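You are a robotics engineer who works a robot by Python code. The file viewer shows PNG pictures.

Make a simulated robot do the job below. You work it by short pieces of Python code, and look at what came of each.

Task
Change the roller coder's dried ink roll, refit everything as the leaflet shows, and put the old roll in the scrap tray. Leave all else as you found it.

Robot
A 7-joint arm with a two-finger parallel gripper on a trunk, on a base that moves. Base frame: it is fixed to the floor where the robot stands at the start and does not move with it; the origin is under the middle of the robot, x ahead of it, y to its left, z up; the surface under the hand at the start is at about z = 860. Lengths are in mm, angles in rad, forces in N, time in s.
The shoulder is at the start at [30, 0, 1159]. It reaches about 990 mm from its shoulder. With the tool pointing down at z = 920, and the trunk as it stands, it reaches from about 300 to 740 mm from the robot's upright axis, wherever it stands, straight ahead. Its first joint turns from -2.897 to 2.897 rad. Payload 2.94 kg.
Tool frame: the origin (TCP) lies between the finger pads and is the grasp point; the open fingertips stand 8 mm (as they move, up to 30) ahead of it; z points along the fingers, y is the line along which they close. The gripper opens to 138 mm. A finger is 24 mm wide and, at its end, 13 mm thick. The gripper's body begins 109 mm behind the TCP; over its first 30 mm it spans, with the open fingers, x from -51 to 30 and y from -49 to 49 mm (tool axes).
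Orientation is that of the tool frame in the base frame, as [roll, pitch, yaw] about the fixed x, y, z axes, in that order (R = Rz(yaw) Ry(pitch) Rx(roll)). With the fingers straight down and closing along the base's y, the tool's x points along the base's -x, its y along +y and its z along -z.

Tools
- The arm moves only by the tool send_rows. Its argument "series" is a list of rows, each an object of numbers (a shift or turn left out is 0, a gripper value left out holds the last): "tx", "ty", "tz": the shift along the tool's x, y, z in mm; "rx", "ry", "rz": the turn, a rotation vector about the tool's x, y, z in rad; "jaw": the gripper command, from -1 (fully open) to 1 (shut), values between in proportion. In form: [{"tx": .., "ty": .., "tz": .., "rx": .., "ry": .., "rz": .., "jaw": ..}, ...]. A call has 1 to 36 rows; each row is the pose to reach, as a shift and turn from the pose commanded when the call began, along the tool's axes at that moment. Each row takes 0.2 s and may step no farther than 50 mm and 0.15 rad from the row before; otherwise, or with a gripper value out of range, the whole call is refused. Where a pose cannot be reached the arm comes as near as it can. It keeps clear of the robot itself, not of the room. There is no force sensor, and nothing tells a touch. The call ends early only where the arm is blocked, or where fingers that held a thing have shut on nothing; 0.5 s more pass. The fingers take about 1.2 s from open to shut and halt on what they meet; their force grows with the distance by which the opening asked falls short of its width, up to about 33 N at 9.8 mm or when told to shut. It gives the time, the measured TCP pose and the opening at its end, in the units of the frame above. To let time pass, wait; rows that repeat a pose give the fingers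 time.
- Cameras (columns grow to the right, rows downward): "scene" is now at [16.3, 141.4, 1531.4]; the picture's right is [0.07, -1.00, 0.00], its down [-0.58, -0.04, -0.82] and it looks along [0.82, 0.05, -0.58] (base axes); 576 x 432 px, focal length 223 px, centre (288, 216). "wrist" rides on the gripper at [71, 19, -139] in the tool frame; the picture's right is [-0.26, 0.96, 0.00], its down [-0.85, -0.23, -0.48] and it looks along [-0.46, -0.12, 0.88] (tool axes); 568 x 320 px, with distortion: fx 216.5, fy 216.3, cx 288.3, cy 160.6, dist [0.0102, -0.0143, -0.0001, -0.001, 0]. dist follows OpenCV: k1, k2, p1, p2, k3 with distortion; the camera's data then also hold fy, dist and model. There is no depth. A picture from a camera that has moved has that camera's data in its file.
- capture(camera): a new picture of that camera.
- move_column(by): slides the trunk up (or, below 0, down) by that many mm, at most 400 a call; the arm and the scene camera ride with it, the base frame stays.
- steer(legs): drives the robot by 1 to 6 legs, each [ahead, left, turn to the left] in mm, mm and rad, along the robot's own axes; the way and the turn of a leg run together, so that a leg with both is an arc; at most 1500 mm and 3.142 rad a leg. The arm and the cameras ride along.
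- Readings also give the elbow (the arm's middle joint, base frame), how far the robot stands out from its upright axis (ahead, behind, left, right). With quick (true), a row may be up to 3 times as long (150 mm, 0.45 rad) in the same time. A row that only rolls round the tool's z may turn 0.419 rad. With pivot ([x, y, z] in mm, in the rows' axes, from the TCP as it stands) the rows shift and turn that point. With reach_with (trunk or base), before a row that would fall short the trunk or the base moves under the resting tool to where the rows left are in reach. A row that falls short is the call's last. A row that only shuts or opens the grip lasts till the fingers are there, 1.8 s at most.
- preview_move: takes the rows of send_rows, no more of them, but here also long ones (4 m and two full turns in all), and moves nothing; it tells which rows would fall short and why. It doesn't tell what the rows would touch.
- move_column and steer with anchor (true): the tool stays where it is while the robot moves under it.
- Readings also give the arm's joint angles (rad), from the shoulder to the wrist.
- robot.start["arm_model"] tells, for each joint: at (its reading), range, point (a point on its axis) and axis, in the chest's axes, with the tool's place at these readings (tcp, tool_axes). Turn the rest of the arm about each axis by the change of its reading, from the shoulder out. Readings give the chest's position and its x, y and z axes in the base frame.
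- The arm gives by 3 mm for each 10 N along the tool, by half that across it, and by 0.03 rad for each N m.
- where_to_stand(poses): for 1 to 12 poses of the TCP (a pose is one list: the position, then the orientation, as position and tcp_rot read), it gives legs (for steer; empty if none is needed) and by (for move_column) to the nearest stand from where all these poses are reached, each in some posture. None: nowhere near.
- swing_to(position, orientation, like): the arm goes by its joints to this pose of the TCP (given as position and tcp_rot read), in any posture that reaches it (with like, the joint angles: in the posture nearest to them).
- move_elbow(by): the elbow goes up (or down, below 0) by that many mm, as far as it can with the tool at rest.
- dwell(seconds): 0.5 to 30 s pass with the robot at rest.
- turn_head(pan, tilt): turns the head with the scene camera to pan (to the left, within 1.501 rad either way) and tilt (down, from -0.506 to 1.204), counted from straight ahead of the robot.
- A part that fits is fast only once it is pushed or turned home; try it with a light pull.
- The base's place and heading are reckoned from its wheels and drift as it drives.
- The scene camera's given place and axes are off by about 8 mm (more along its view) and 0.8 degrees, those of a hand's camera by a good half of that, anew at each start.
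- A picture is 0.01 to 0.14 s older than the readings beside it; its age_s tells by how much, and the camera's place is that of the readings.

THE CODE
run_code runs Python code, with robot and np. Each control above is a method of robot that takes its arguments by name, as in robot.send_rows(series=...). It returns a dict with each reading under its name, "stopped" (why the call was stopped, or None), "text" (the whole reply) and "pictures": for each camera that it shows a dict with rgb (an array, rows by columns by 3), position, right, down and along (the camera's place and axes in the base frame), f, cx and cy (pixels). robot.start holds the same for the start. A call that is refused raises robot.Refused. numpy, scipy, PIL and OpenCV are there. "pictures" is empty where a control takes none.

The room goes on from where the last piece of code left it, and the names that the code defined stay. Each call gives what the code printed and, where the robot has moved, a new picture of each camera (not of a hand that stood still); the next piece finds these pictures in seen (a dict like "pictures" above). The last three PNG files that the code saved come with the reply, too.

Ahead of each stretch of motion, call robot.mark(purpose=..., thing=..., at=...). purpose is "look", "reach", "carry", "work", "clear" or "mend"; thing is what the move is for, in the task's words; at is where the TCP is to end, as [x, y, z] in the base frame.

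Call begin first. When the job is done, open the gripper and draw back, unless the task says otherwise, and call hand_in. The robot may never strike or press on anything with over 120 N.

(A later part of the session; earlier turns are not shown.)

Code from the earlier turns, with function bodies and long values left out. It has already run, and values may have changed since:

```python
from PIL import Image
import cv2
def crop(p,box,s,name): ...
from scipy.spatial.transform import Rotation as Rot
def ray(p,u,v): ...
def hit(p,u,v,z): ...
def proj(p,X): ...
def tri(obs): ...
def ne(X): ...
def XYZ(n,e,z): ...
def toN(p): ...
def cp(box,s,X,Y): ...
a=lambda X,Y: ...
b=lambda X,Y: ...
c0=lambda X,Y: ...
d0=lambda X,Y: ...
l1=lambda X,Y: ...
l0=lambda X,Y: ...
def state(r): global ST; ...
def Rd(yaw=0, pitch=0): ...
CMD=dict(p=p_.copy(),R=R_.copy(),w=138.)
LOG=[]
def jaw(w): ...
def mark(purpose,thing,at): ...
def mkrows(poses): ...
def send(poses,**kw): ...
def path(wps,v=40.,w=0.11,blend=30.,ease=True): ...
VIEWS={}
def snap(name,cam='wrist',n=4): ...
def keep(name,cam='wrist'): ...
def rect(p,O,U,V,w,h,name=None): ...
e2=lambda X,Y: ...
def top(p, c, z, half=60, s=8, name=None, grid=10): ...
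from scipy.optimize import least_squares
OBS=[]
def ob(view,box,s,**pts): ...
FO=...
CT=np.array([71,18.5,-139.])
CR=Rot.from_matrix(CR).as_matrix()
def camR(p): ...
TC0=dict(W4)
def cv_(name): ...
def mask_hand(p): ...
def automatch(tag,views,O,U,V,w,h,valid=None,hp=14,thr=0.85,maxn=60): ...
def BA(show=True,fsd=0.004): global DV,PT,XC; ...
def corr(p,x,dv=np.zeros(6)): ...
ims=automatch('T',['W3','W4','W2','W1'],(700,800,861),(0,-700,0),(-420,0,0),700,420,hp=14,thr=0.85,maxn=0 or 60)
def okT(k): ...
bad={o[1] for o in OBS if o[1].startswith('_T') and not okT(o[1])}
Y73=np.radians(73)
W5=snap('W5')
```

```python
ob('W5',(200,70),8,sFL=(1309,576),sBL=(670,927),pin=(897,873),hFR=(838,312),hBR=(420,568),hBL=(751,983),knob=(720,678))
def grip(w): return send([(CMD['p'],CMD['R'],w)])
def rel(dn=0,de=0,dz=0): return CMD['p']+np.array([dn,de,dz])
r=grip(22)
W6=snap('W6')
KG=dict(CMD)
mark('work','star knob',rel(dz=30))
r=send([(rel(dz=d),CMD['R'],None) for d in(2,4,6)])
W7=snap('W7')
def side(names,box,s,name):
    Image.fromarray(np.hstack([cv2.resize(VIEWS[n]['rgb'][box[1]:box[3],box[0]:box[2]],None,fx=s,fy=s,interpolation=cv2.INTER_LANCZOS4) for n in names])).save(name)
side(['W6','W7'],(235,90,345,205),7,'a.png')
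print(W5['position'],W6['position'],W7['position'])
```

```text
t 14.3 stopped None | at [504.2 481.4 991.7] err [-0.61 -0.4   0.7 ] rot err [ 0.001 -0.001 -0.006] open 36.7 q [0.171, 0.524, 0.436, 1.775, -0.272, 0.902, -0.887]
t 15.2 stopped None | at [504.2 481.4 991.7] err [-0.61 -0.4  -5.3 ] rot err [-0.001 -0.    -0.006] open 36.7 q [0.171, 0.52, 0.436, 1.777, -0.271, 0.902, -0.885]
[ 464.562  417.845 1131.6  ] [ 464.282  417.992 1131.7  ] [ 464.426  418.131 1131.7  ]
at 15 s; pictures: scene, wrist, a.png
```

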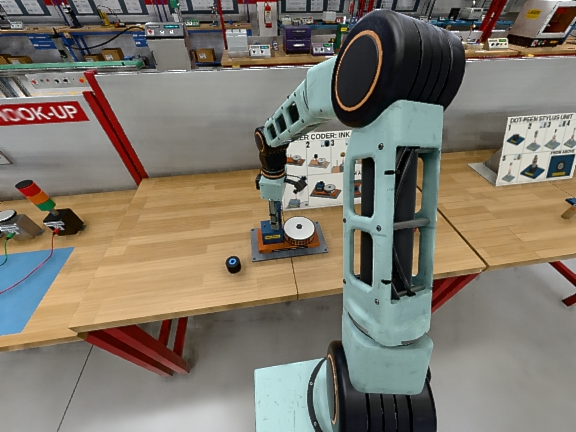

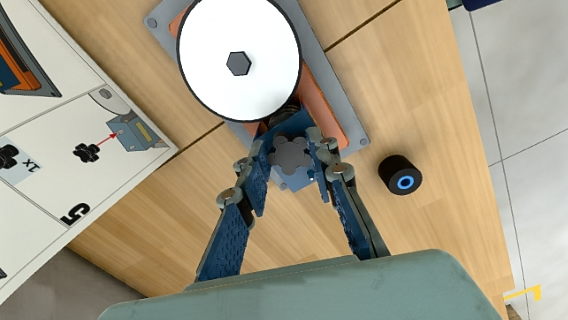

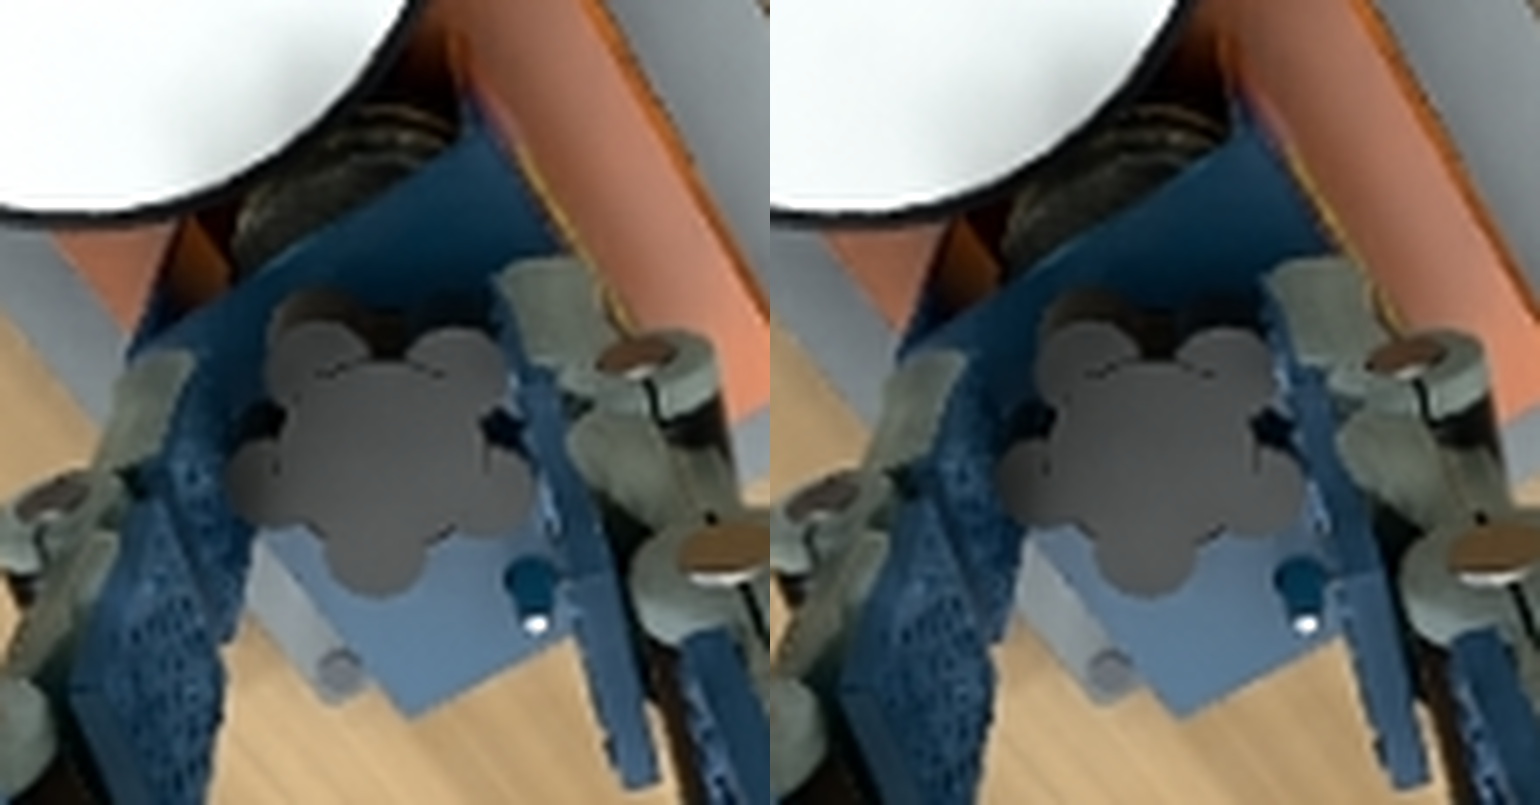

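```python
Lp=np.array([PT[k] for k in PT if k.startswith('_L')]+[PT['lk']]);print(np.polyfit(Lp[:,2],Lp[:,0],1))
O=np.array((770,440,1060.));U=np.array((0,-420,0.));V=np.array((-115,0,-195.))
def leaf(v,x0,y0,x1,y1,s): return rect(cv_(v),O+U*x0/600+V*y0/324,U*(x1-x0)/600,V*(y1-y0)/324,int((x1-x0)*s),int((y1-y0)*s))
Image.fromarray(np.hstack([leaf(v,20,180,130,320,6) for v in('W4','W7')])).save('a.png')
Image.fromarray(np.hstack([leaf(v,300,-10,420,120,6) for v in('W3','W2')])).save('b.png')
```

```text
[  0.632 109.708]
at 15 s; pictures: a.png, b.png
```

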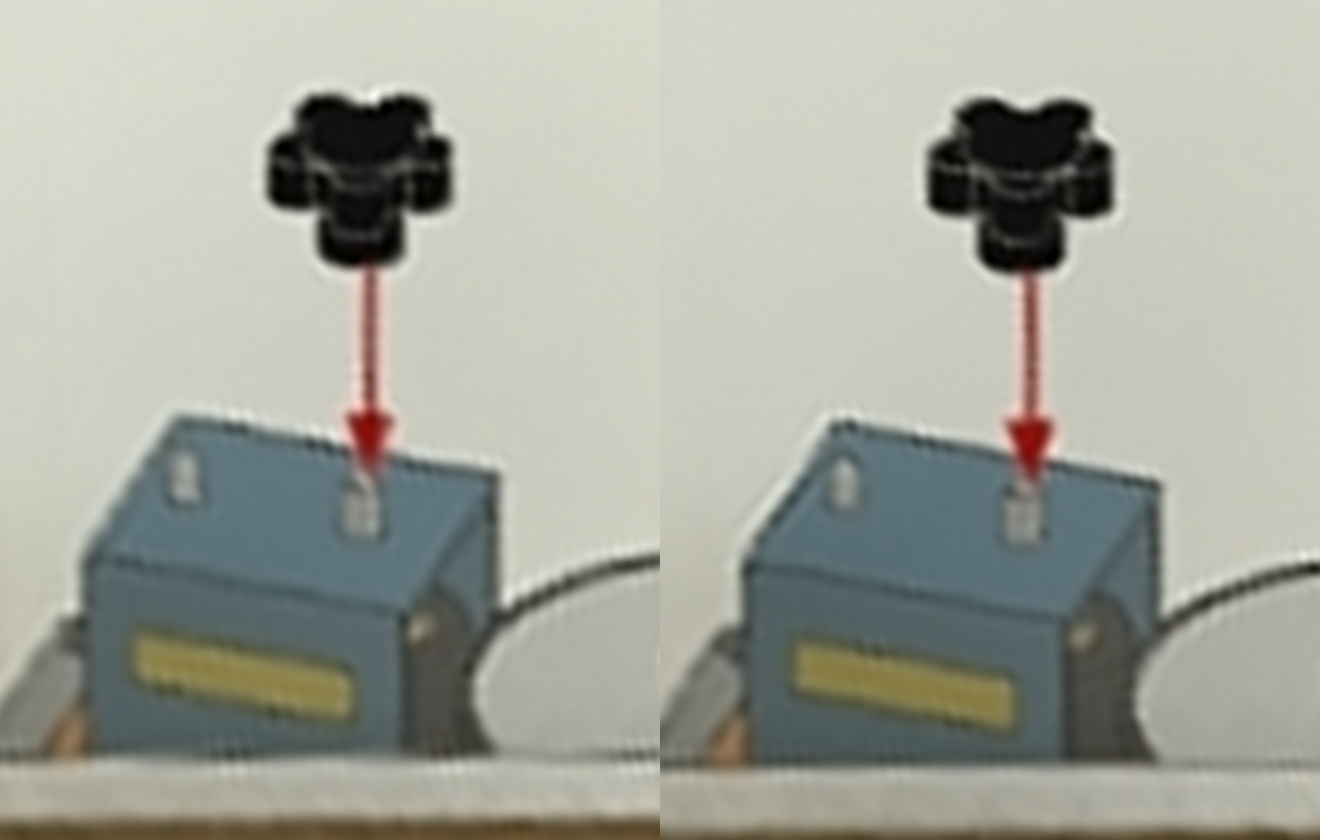

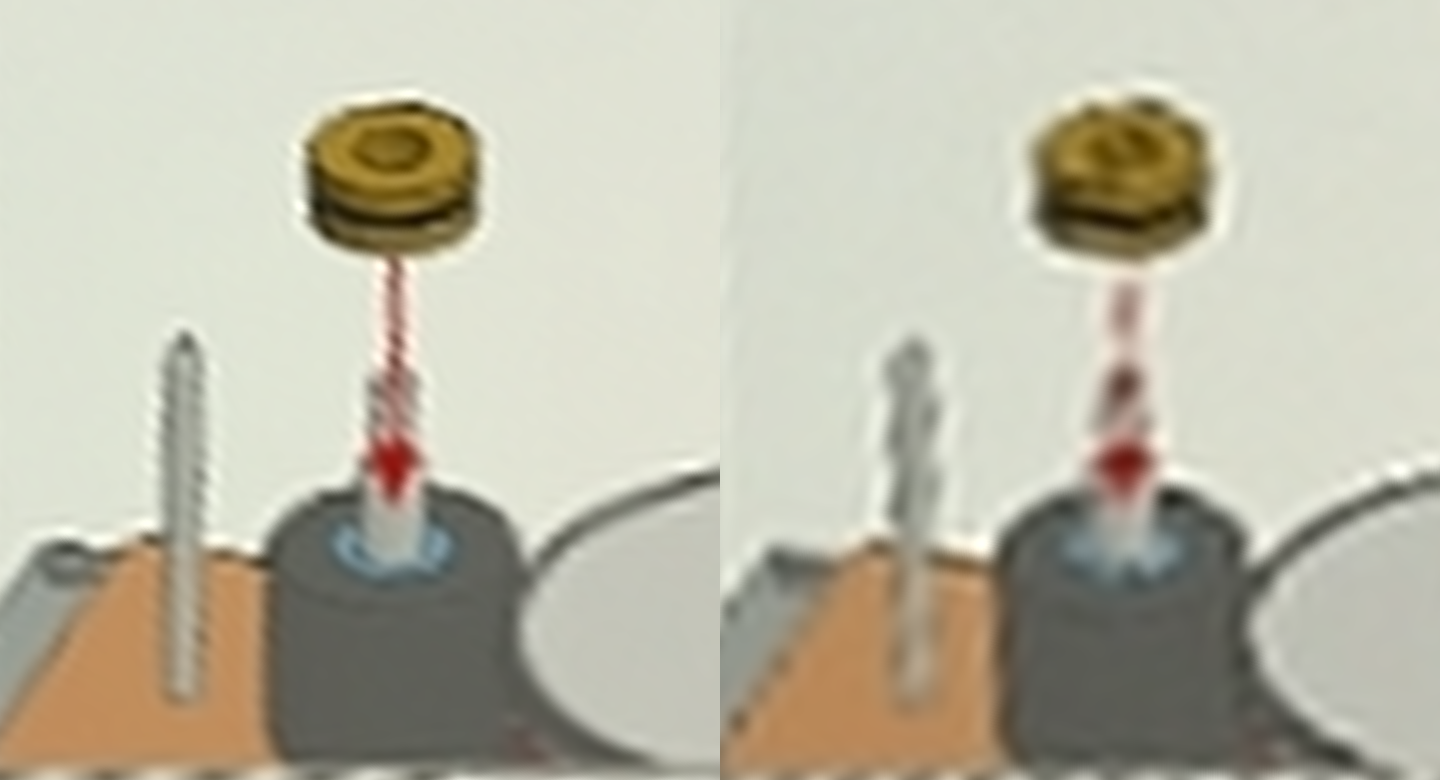

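```python
AX=np.array([503.4,482.4,0])
def kp(yaw,z,off=(0.2,-1.35,0)): return AX+Rd(yaw)@np.array(off)+[0,0,z]
mark('work','star knob',kp(Y73+2.0,993))
r=send([(kp(Y73+a,992),Rd(Y73+a),None) for a in(0.03,0.13,0.27,0.41,0.55)])
e=Rot.from_matrix(LOG[-1]['R']@CMD['R'].T).as_rotvec()
W8=snap('W8')
if abs(e[2])<0.025 and r['opening']<37.4 and not r['stopped']:
    r=send([(kp(Y73+a,992+(a-.55)*.6),Rd(Y73+a),None) for a in np.linspace(.55,2.0,11)[1:]])
    W9=snap('W9');side(['W8','W9'],(235,90,345,205),7,'a.png')
print(r['text'])
```

```text
t 16.6 stopped None | at [504.4 481.9 990.8] err [-0.34 -0.66 -1.2 ] rot err [-0.001  0.001 -0.004] open 36.7 q [0.257, 0.552, 0.557, 1.77, -0.354, 0.923, -1.37]
t 18.9 stopped None | at [504.4 483.5 992.2] err [ 0.96 -0.25 -0.67] rot err [-0.003 -0.003 -0.003] open 36.7 q [0.469, 0.654, 0.876, 1.775, -0.595, 0.997, -2.628]
t: 18.9
position: [698.7, -0.5, 992.2]
tcp_rot: [3.138, -0.002, -0.635]
opening: 36.7
joint angles: [0.469, 0.654, 0.876, 1.775, -0.595, 0.997, -2.628]
elbow: [394.8, 59.4, 1431.3]
joints allow a turn about the tool's z of: [6.283, -0.698]
trunk travel left (down, up): [-379.0, 75.0]
robot x, y, heading: [268.2, 293.8, -0.765]
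stands out: [612.0, 283.0, 283.0, 283.0]
chest position: [269.6, 294.1, 1157.7]
chest axes: [[0.7215, -0.6924, -0.0007], [0.6924, 0.7215, 0.0001], [0.0004, -0.0006, 1.0]]
head pan, tilt: [-0.15, 0.799]
at 19 s; pictures: scene, wrist, a.png
```

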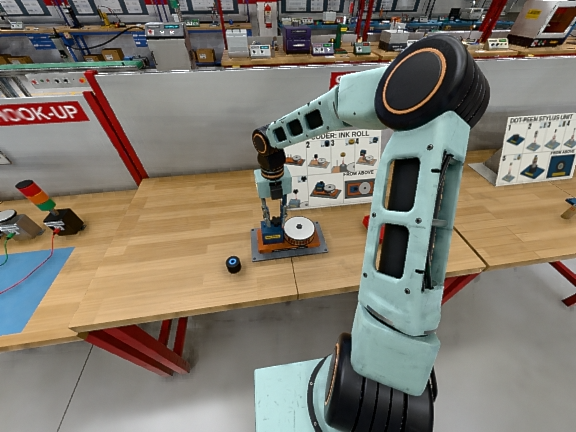

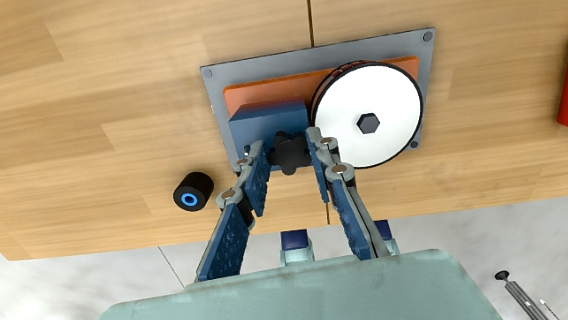

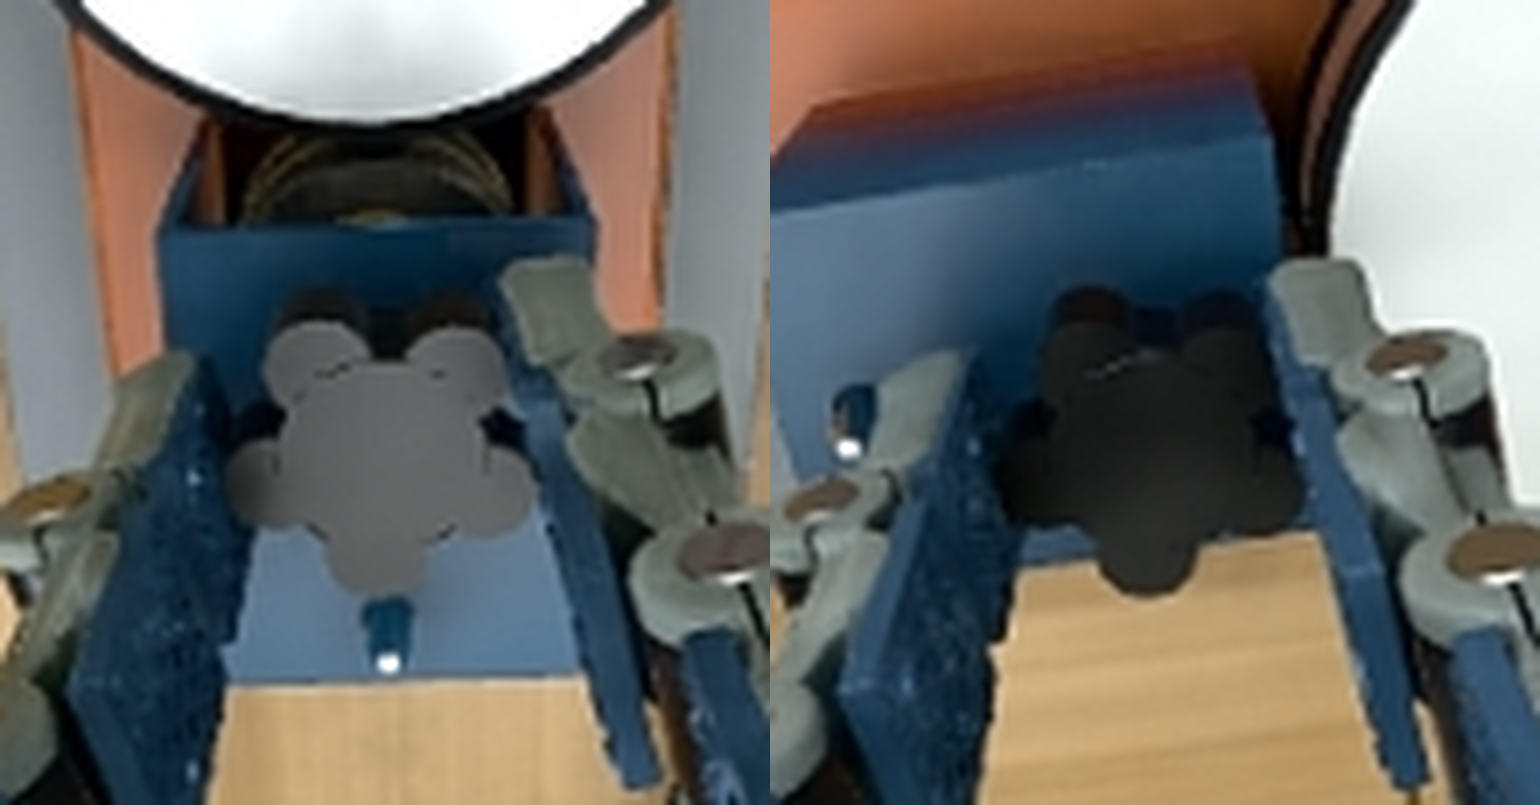

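```python
A1=np.radians(144)
r=send([(kp(Y73+a,z),Rd(Y73+a),None) for a,z in zip(np.linspace(2.0,A1,5)[1:],(993.5,994.3,995.2,996))])
W10=snap('W10')
crop(W9,(165,10,445,220),5,'a.png');crop(W8,(170,0,450,210),5,'b.png')
print([VIEWS[k]['position'][2] for k in('W6','W7','W8','W9','W10')])
```

```text
t 20.1 stopped None | at [504.4 483.8 992.9] err [ 1.63  0.2  -3.1 ] rot err [-0.004 -0.001 -0.003] open 36.7 q [0.602, 0.782, 1.107, 1.78, -0.792, 1.096, -3.0]
[np.float64(1131.7), np.float64(1131.7), np.float64(1130.9), np.float64(1131.3), np.float64(1131.7)]
at 20 s; pictures: scene, wrist, a.png, b.png
```

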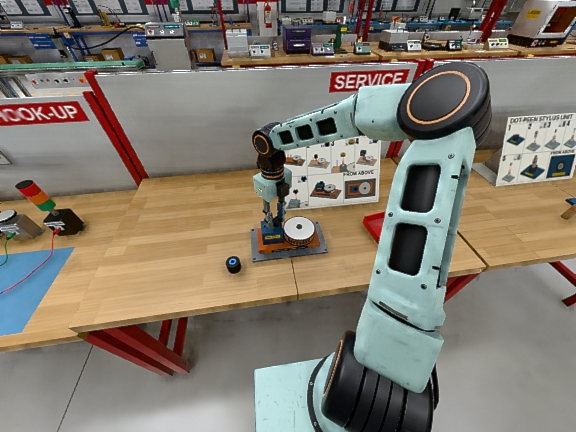

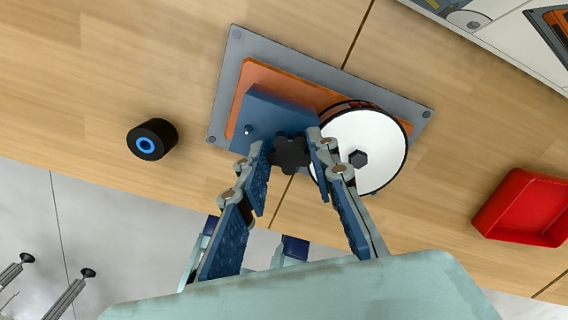

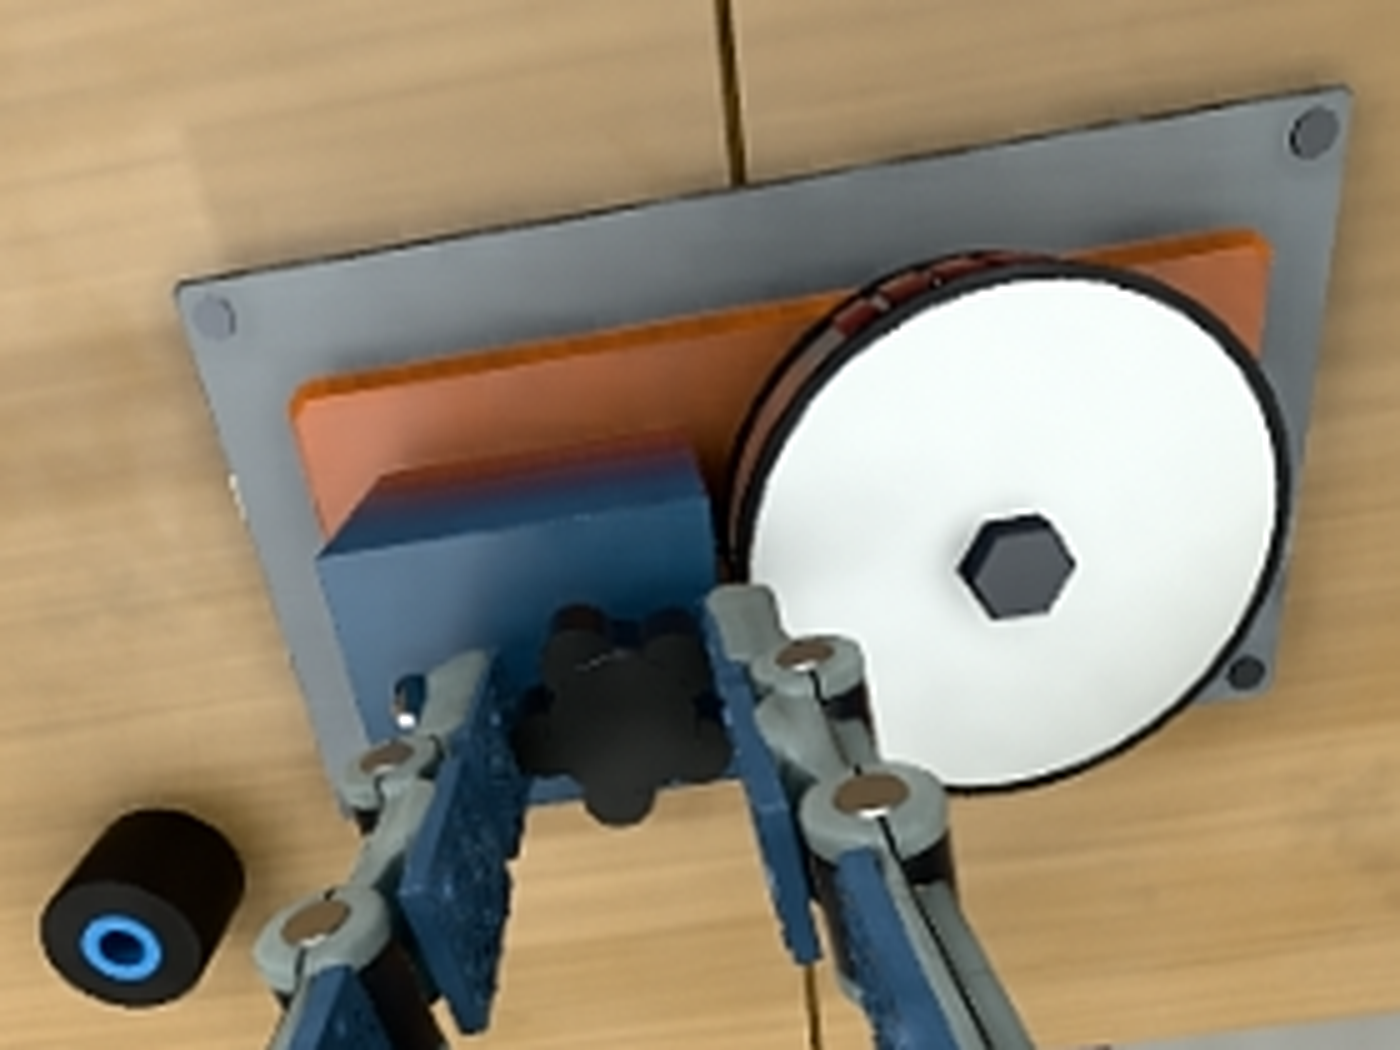

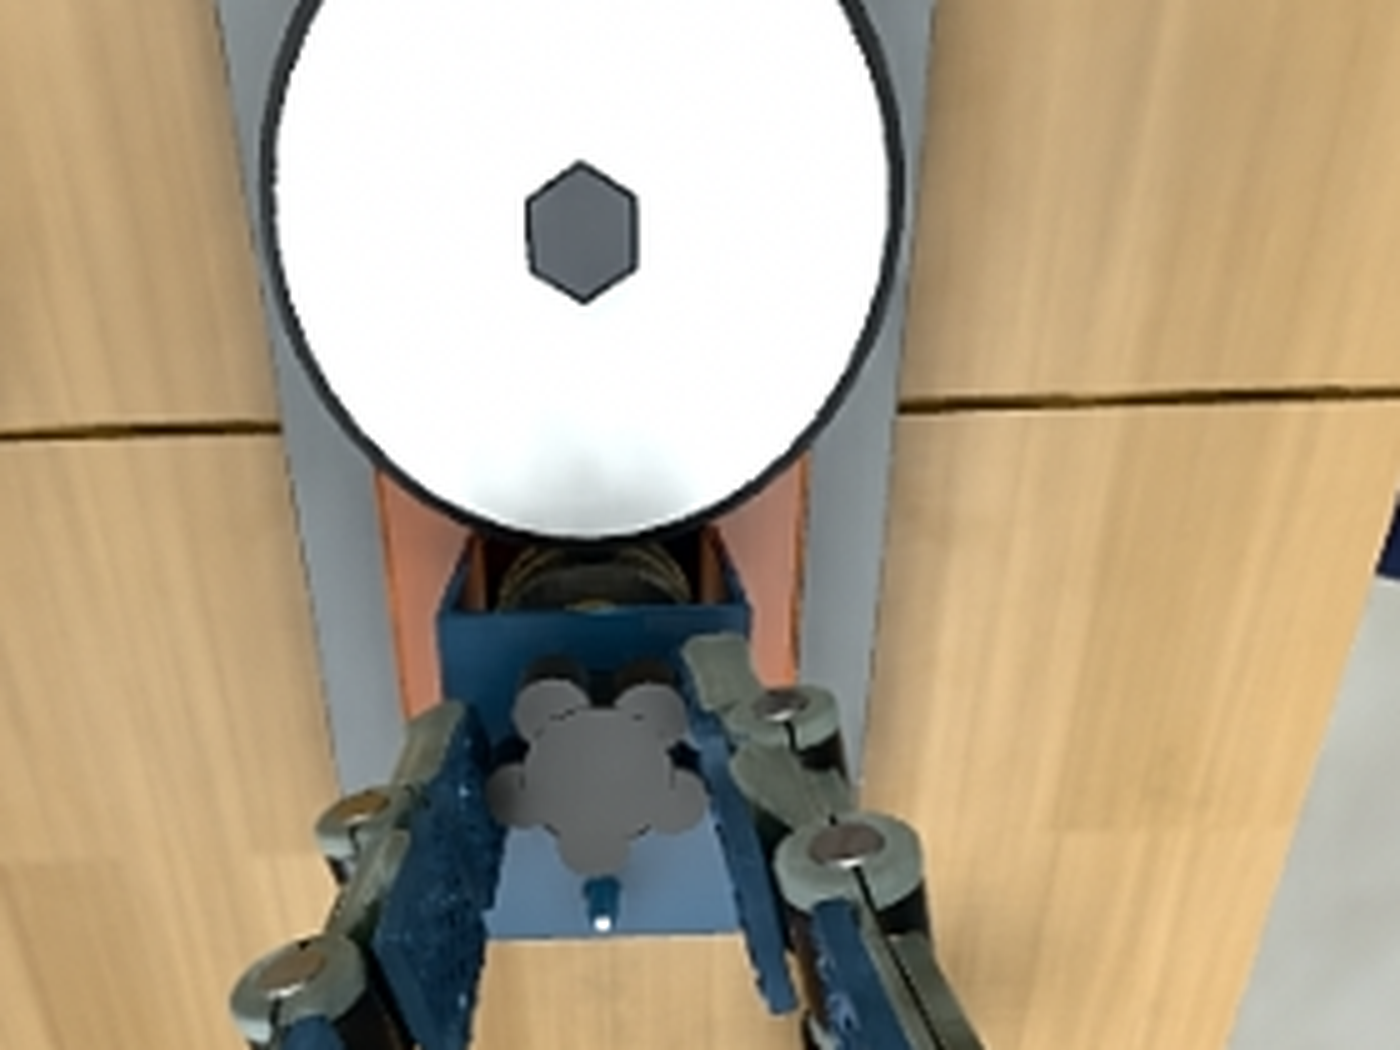

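```python
ob('W9',(165,10),5,sBL=(213,317),sBR=(1315,132),sFR=(1246,673),hexa=(1023,570),pin=(405,718),hBL=(317,558),hBR=(708,495),roll=(121,946),knob=(622,727))
ob('W8',(170,0),5,hexa=(582,233),pin=(602,922),hBR=(437,614),hFR=(751,603),knob=(597,774))
OBS[:]=[o for o in OBS if not o[1].startswith('_T') or o[1] in ('x',)]
BA()
for k in ('W6','W8','W9','W10'):
    q=VIEWS[k];R=camR(q)@CR.T;tp=q['position']-R@CT
    print(k,tp.round(2),q['tp'].round(2),(R.T@(PT['knob']-tp)).round(2))
```

```text
cam [  0.353  -1.169 -12.938] [ 5.709  2.465  0.757 -0.442] sd [0.3   0.526 0.981] [1.583 1.317 1.656 2.687] rms px 0.2008519901993243 ext [66.2, 104.3, 137.8] [26.3 20.5  7.4 11.5]
finger res [ 0.8 -0.3  0.4  0.1  0.2  0.6  1.1 -0.2  0.9  0.8 -0.  -0.   0.7 -0.
 -0.  -0.1  0.1 -0.5]
hBL [531.3 533.4 953.7] [0.4 0.5 1.1]
hBR [532.6 462.6 952.6] [0.3 0.3 1. ]
hFL [474.5 532.9 952.3] [0.5 0.8 1.3]
hFR [475.4 461.8 951.7] [0.3 0.5 1.6]
hexa [505.  401.6 936.9] [0.3 0.3 1.1]
knob [503.4 481.8 979.3] [0.3 0.3 1. ]
lk [695.4 382.7 935.3] [2.  0.6 2.1]
pin [503.2 521.7 964.9] [0.3 0.4 1. ]
roll [415.  634.1 899.9] [0.6 1.1 1.6]
sBL [568.  568.6 869.6] [0.5 0.8 1.8]
sBR [572.1 317.1 868. ] [0.5 0.5 1.2]
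sFL [436.5 566.7 868.8] [0.5 0.7 1.4]
sFR [440.4 315.  867.8] [0.4 0.5 1.2]
W1 [ 0.11 -0.07  0.08] [-0.  -0.6 -1.1]
W2 [-0.15 -0.07 -0.16] [-0.1  0.9  0.9]
W3 [-0.06  0.16 -0.26] [-0.1  0.3 -0.2]
W4 [ 0.21 -0.46  0.3 ] [-0.3 -0.7  0.3]
W5 [ 0.57 -0.18 -0.14] [-0.6 -0.9 -0.4]
W8 [-0.59 -0.02  0.17] [0.  0.8 0.4]
W9 [-0.09  0.98  0.01] [ 1.1  0.2 -1.1]
W6 [503.07 480.53 992.81] [504.19 481.4  991.7 ] [-1.29  0.09 13.55]
W8 [505.65 481.27 991.8 ] [504.41 481.89 990.8 ] [-1.09  2.05 12.54]
W9 [504.54 481.55 992.14] [504.38 483.51 992.2 ] [-1.14 -0.44 12.88]
W10 [504.71 482.1  992.62] [504.38 483.8  992.9 ] [-1.25 -0.59 13.36]
at 20 s; pictures: none, as the robot has not moved
```

```python
AX=np.array([503.6,482.2,0])
ya=Y73+A1; yb=ya-np.radians(288)
mark('work','star knob',kp(yb,993))
def rollrows(poses,yaws,y0):
    rows=mkrows(poses)
    for d,y in zip(rows,yaws): d['rx']=0.;d['ry']=0.;d['rz']=float(-(y-y0))
    return rows
def roll(items,y0):
    # items: (pos,yaw,width)
    poses=[(p,Rd(y),w) for p,y,w in items]
    global mkrows
    rows=rollrows(poses,[y for p,y,w in items],y0)
    old=mkrows; mkrows=lambda ps:rows
    try: return send(poses)
    finally: mkrows=old
it=[(kp(ya,993.5),ya,None),(kp(ya,993.5),ya,50)]
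ys=ya+(yb-ya)*np.cumsum([.5]+[1]*12+[.5])/13
P0=kp(ya,993.5);P1=kp(yb,993)
for i,y in enumerate(ys):
    it.append((np.r_[AX[:2],999] if 0<i<len(ys)-2 else (np.r_[AX[:2],997] if i<len(ys)-1 else P1),y,None))
it.append((P1,yb,None))
try:
    r=roll(it,ya)
    W11=snap('W11');crop(W11,(200,70,380,205),8,'a.png')
except robot.Refused as ex: print('refused',ex)
```

```text
refused row 3 steps farther than a row can; nothing moved
at 20 s; pictures: scene, wrist
```

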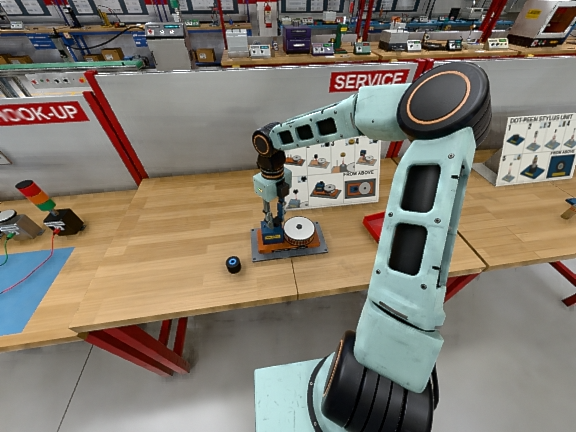

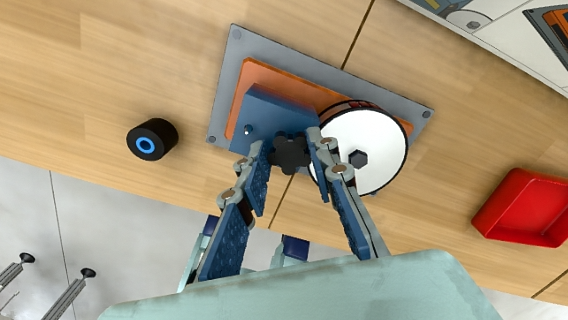

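```python
def windback(ya,yb,z0,z1,zup=999,w=50):
    s=np.sign(yb-ya);C=np.r_[AX[:2],zup]
    it=[(kp(ya,z0),ya,None),(kp(ya,z0),ya,w),(C,ya+s*.14,None)]
    n=int(np.ceil((abs(yb-ya)-.14-.18)/.41))
    it+=[(C,y,None) for y in np.linspace(ya+s*.14,yb-s*.18,n+1)[1:]]
    it+=[((C+kp(yb,z1))/2,yb-s*.04,None),(kp(yb,z1),yb,None)]
    return roll(it,ya)
try:
    r=windback(ya,yb,993.5,993)
    W11=snap('W11');crop(W11,(200,70,380,205),8,'a.png')
except robot.Refused as ex: print('refused',ex)
```

```text
t 23.9 stopped None | at [502.  483.1 994.3] err [-0.29  1.19  1.3 ] rot err [ 0.002 -0.001 -0.004] open 49.7 q [-0.14, 0.48, 0.04, 1.78, -0.021, 0.88, 1.431]
at 24 s; pictures: scene, wrist, a.png
```

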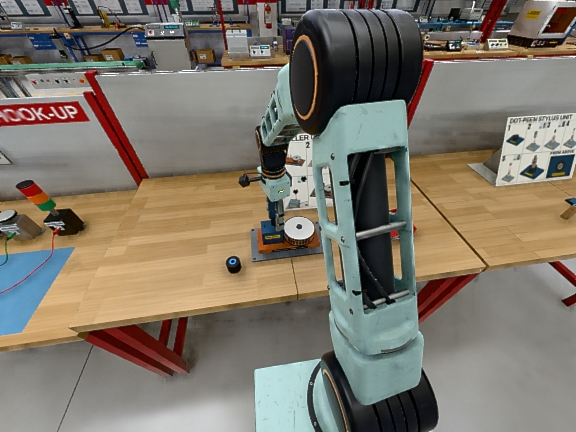

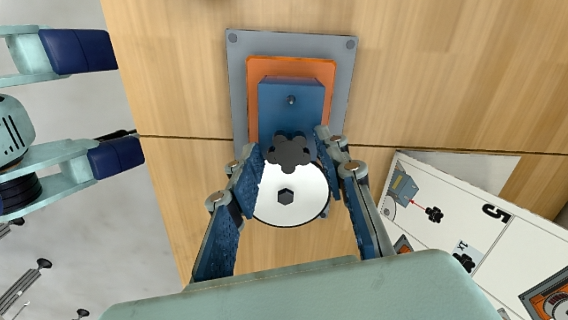

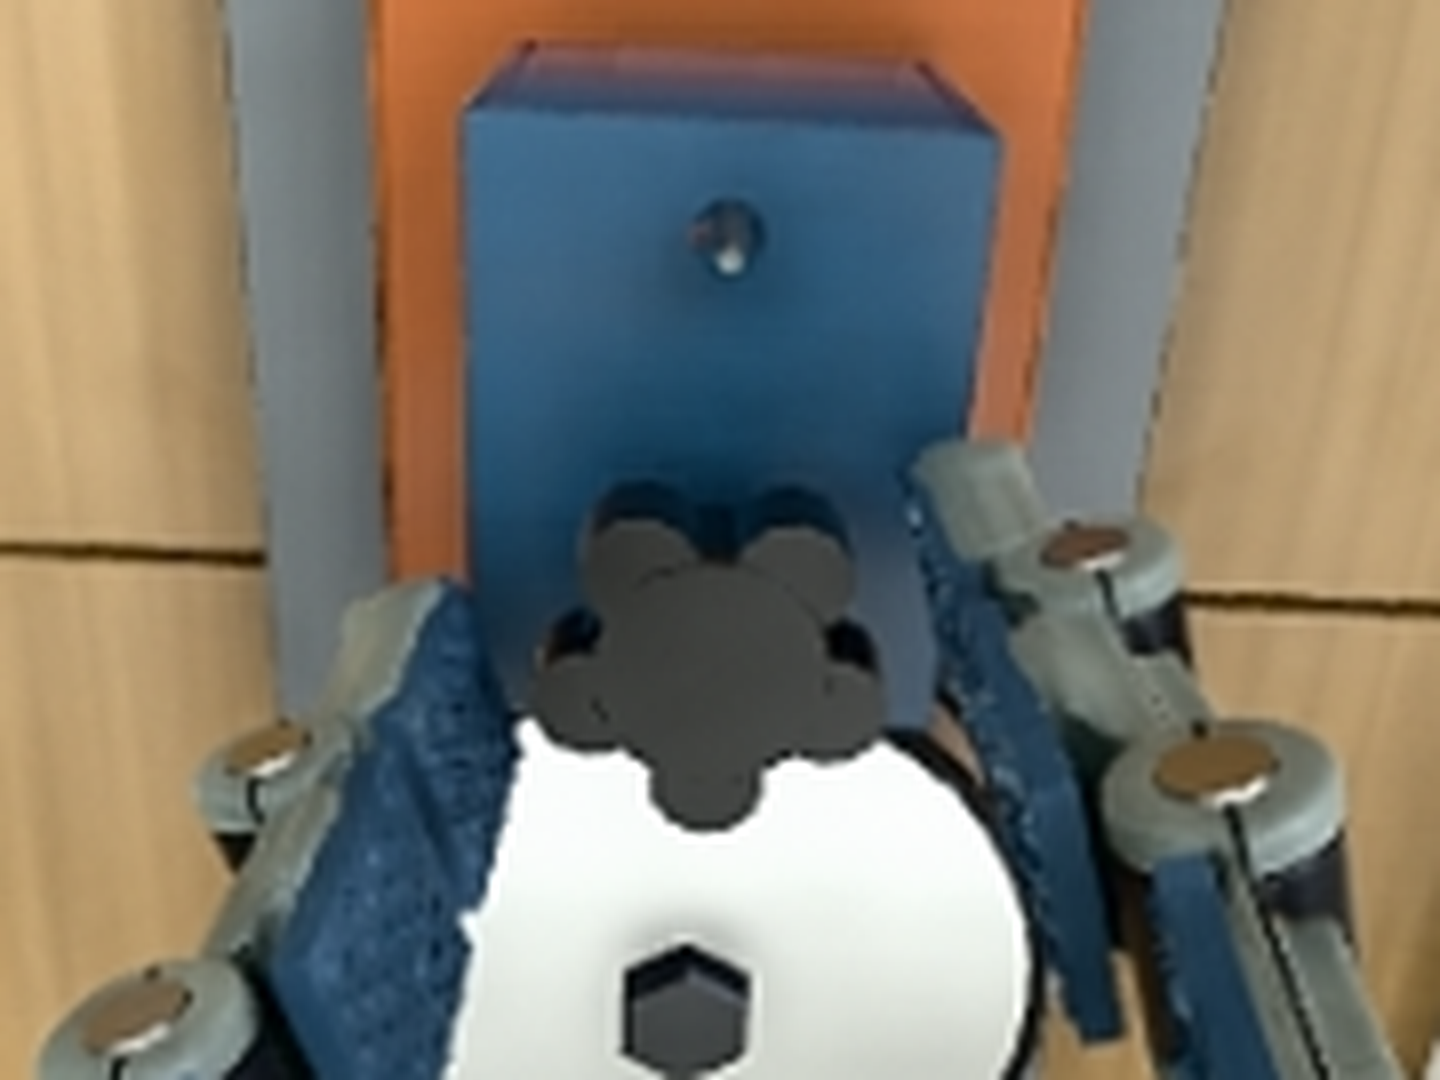

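```python
ob('W11',(200,70),8,pin=(728,260),hFL=(465,110),hBL=(1001,131),hexa=(687,1026))
ob('W11',(0,0),1,sFL=(233.3,37.6),sBL=(350.6,44))
OFF=np.array([0.2,-1.35,0])
def screw(y0,y1,z,step=0.3):
    # turn about the knob's axis; first row sets the height
    s=np.sign(y1-y0);dz=z-CMD['p'][2]
    n=int(np.ceil((abs(y1-y0)-.2)/step))
    ys=[y0+s*.1]+list(np.linspace(y0+s*.1,y1-s*.1,n+1)[1:])+[y1]
    rows=[dict(tz=float(-dz),rz=float(-(y-y0))) for y in ys]
    piv=CMD['p']-CMD['R']@OFF
    global mkrows
    old=mkrows; mkrows=lambda ps:rows
    try: return send([(piv+Rd(y1)@OFF+[0,0,dz],Rd(y1),None)],pivot=[float(x) for x in -OFF])
    finally: mkrows=old
r=grip(22)
yk=yb
for i in range(2):
    r=screw(yk,yk+np.radians(144 if i==0 else 108),997+i);yk+=np.radians(144 if i==0 else 108)
    q=snap(f'K{i}');print(q['position'])
    if LOG[-1]['p'][2]-CMD['p'][2]>-1.0 or r['stopped']: break
```

```text
t 24.7 stopped None | at [502.4 482.3 993.1] err [0.11 0.33 0.1 ] rot err [ 0.002 -0.001 -0.004] open 37.2 q [-0.138, 0.48, 0.04, 1.78, -0.021, 0.88, 1.429]
t 27.1 stopped None | at [503.6 481.5 994.1] err [-1.2  -0.06 -2.9 ] rot err [-0.002  0.001  0.004] open 37.2 q [0.279, 0.552, 0.588, 1.77, -0.372, 0.934, -0.813]
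[ 466.489  418.725 1134.9  ]
t 29.1 stopped None | at [504.  483.5 995.4] err [ 0.24 -0.1  -2.6 ] rot err [-0.001 -0.     0.004] open 37.2 q [0.555, 0.717, 1.011, 1.775, -0.696, 1.052, -2.449]
[ 575.644  465.016 1134.6  ]
at 29 s; pictures: scene, wrist
```

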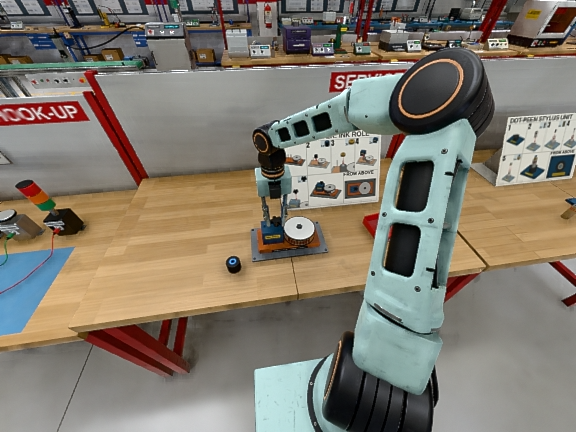

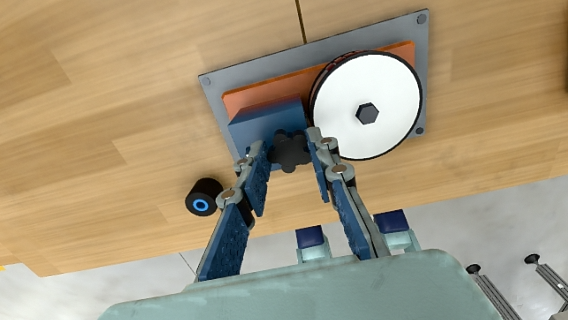

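```python
side(['W11','K0','K1'],(255,115,325,190),7,'a.png')
yc=yk-np.radians(288)
r=windback(yk,yc,995.5,994,zup=999)
W12=snap('W12')
r=grip(22)
yk=yc;z0=LOG[-1]['p'][2];TURN=396
for i in range(2):
    r=screw(yk,yk+np.radians(144),997.5+i*1.2);yk+=np.radians(144);TURN+=144
    q=snap(f'K{i+2}');print(q['position'],TURN)
    if LOG[-1]['p'][2]-CMD['p'][2]>-1.0 or r['stopped']: break
side(['W12','K2',f'K{i+2}'],(255,115,325,190),7,'b.png')
```

```text
t 33.1 stopped None | at [503.1 482.6 995.6] err [ 0.72 -0.23  1.6 ] rot err [ 0.004 -0.001 -0.004] open 49.6 q [-0.239, 0.48, -0.087, 1.778, 0.056, 0.883, 1.997]
t 33.8 stopped None | at [502.7 482.8 995.5] err [0.3  0.06 1.5 ] rot err [ 0.004  0.    -0.004] open 36.9 q [-0.239, 0.48, -0.087, 1.777, 0.058, 0.885, 1.997]
t 36.2 stopped None | at [504.7 481.6 996.6] err [ 0.44  0.6  -0.9 ] rot err [-0.004  0.004  0.007] open 36.9 q [0.187, 0.524, 0.463, 1.768, -0.288, 0.922, -0.253]
[ 436.292  453.502 1135.4  ] 540
at 36 s; pictures: scene, wrist, a.png, b.png
```

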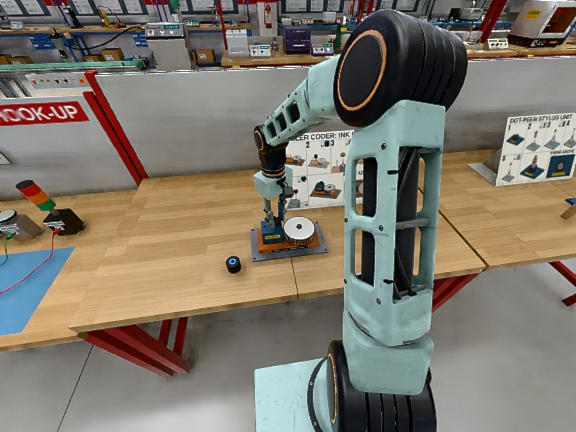

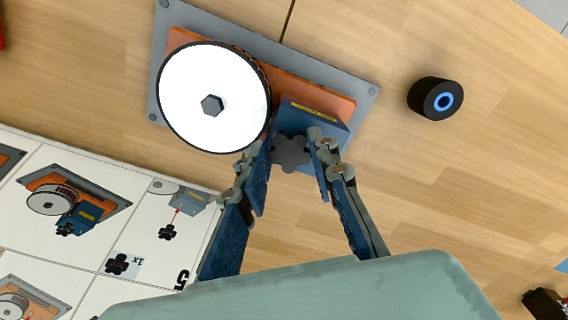

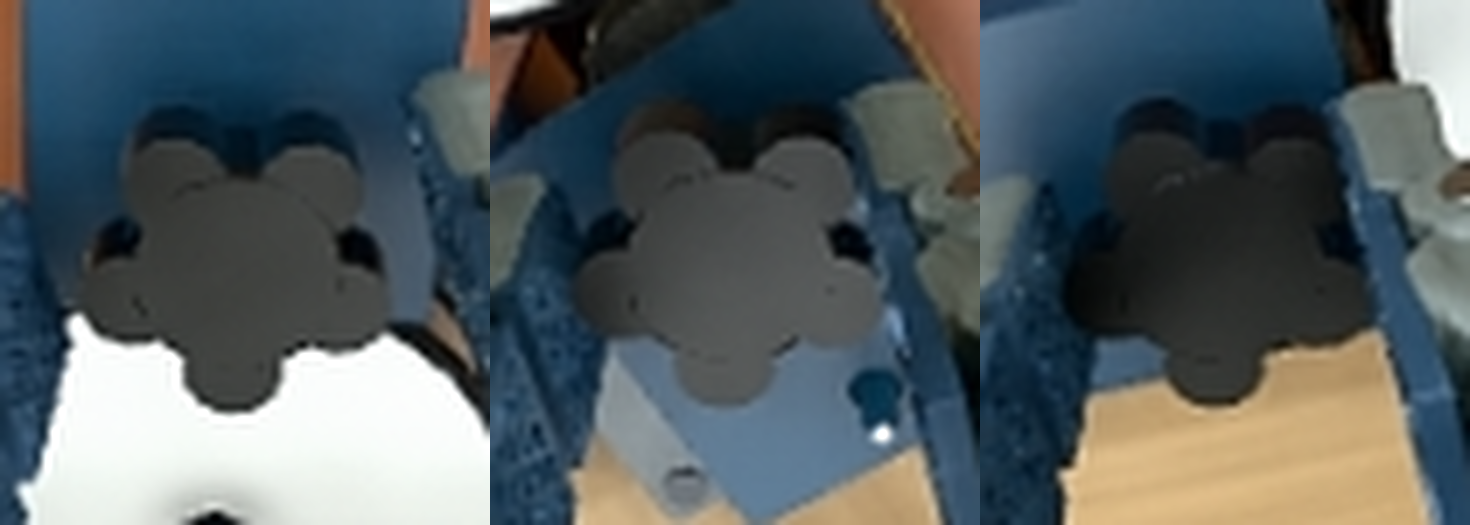

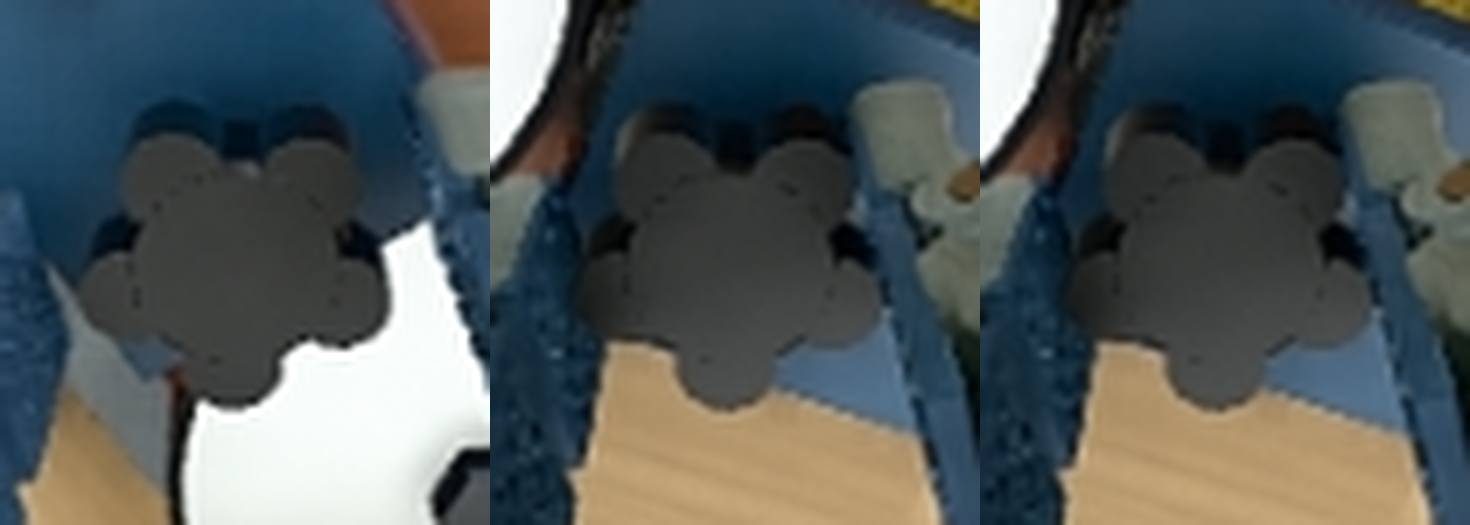

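```python
r=screw(yk,yk+np.radians(144),1000.5);yk+=np.radians(144);TURN+=144
q=snap('K3');print(q['position'],TURN)
```

```text
t 38.5 stopped None | at [504.3 483.4 996.8] err [ 0.53 -0.11 -3.7 ] rot err [ 0.002 -0.003  0.002] open 36.9 q [0.555, 0.714, 1.012, 1.777, -0.695, 1.051, -2.447]
[ 575.381  466.012 1135.9  ] 684
at 38 s; pictures: scene, wrist
```

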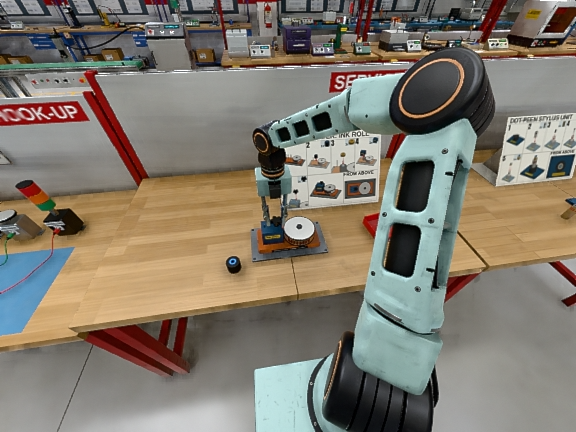

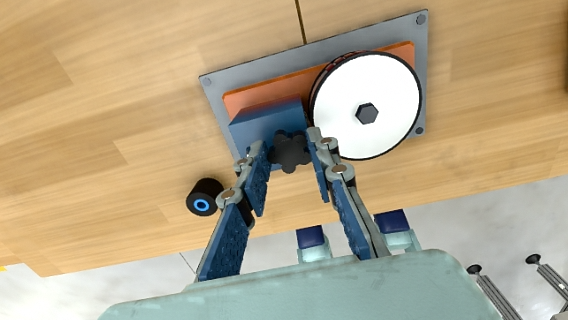

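```python
def cycle(zg):
    global yk,TURN
    yc=yk-np.radians(288)
    r=windback(yk,yc,LOG[-1]['p'][2]-.3,zg,zup=max(999,zg+1))
    snap(f'G{TURN}')
    r=grip(22)
    yk=yc;z0=LOG[-1]['p'][2]
    for i in range(2):
        r=screw(yk,yk+np.radians(144),z0+3.6+i*0.9);yk+=np.radians(144);TURN+=144
        q=snap(f'K{TURN}');print(q['position'],TURN)
        if LOG[-1]['p'][2]-CMD['p'][2]>-0.9 or r['stopped']: return True
    return False
free=cycle(995.3);print(free)
side(['K3','G684',f'K{TURN}'],(255,115,325,190),7,'b.png')
```

```text
t 42.5 stopped None | at [503.4 483.4 997.7] err [1.02 0.61 2.4 ] rot err [ 0.005  0.002 -0.002] open 49.6 q [-0.244, 0.48, -0.094, 1.77, 0.061, 0.897, 1.993]
t 43.2 stopped None | at [502.8 483.4 997.6] err [0.45 0.62 2.3 ] rot err [ 0.005  0.004 -0.002] open 37.2 q [-0.244, 0.48, -0.094, 1.77, 0.063, 0.897, 1.991]
t 45.6 stopped None | at [503.2 481.1 998.1] err [-1.06  0.13 -3.1 ] rot err [-0.004  0.004  0.002] open 37.2 q [0.182, 0.517, 0.452, 1.768, -0.276, 0.923, -0.258]
[ 436.502  453.427 1137.1  ] 828
t 47.9 stopped None | at [503.6 483.6 997.8] err [-0.18  0.05 -4.3 ] rot err [ 0.001 -0.003 -0.004] open 37.2 q [0.55, 0.705, 1.004, 1.773, -0.684, 1.051, -2.449]
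[ 577.032  463.715 1138.1  ] 972
False
at 48 s; pictures: scene, wrist, b.png
```

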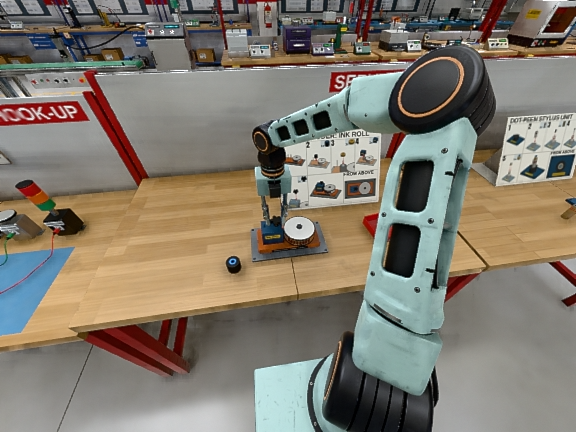

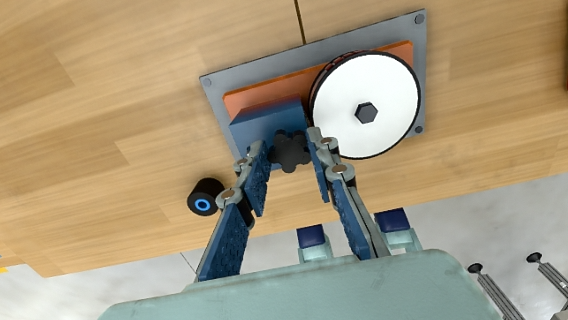

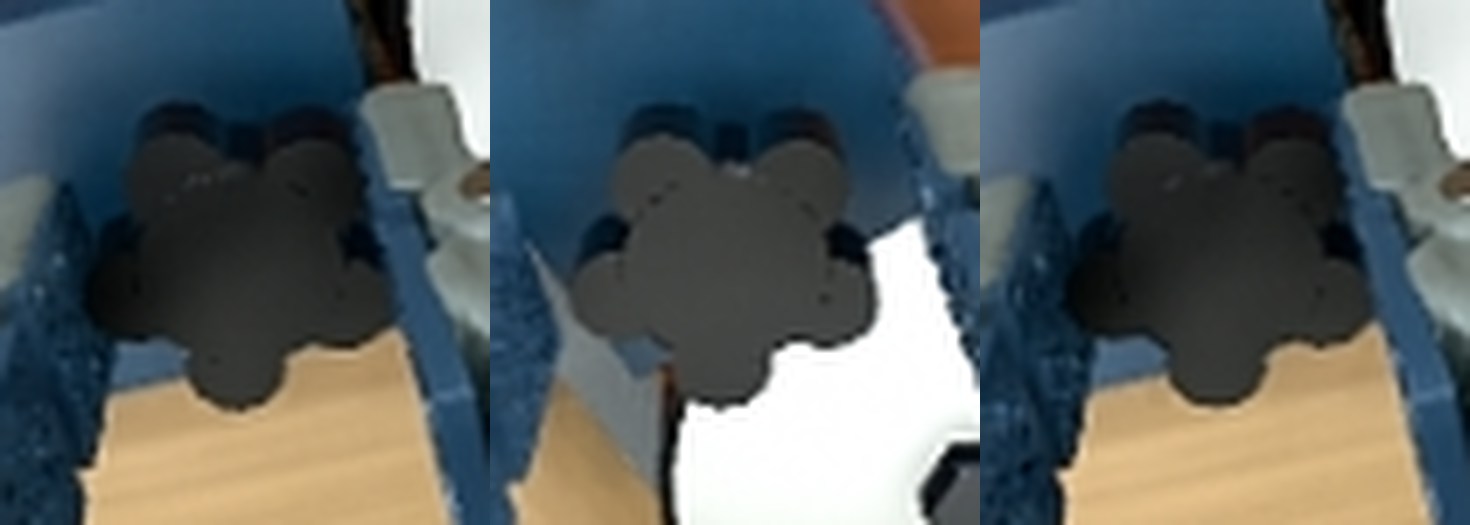

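```python
free=cycle(996.0);print(free)
side(['K972','G972',f'K{TURN}'],(255,115,325,190),7,'b.png')
```

```text
t 52.1 stopped None | at [503.4 482.8 997. ] err [ 1.07 -0.03  1.  ] rot err [ 0.005 -0.003 -0.   ] open 49.7 q [-0.253, 0.478, -0.106, 1.777, 0.068, 0.887, 1.984]
t 52.9 stopped None | at [502.9 482.8 996.9] err [ 0.51 -0.02  0.9 ] rot err [ 0.006 -0.001 -0.   ] open 37.3 q [-0.253, 0.478, -0.106, 1.777, 0.07, 0.888, 1.984]
t 55.3 stopped None | at [502.3 479.9 997.4] err [-1.93 -1.12 -3.1 ] rot err [-0.002  0.006  0.005] open 37.3 q [0.173, 0.515, 0.44, 1.768, -0.269, 0.923, -0.269]
[ 437.613  452.414 1136.8  ] 1116
t 57.6 stopped None | at [503.7 484.7 997.9] err [-0.08  1.11 -3.5 ] rot err [ 0.004 -0.004  0.006] open 37.3 q [0.548, 0.702, 0.997, 1.773, -0.675, 1.045, -2.464]
[ 575.846  464.517 1137.2  ] 1260
False
at 58 s; pictures: scene, wrist, b.png
```

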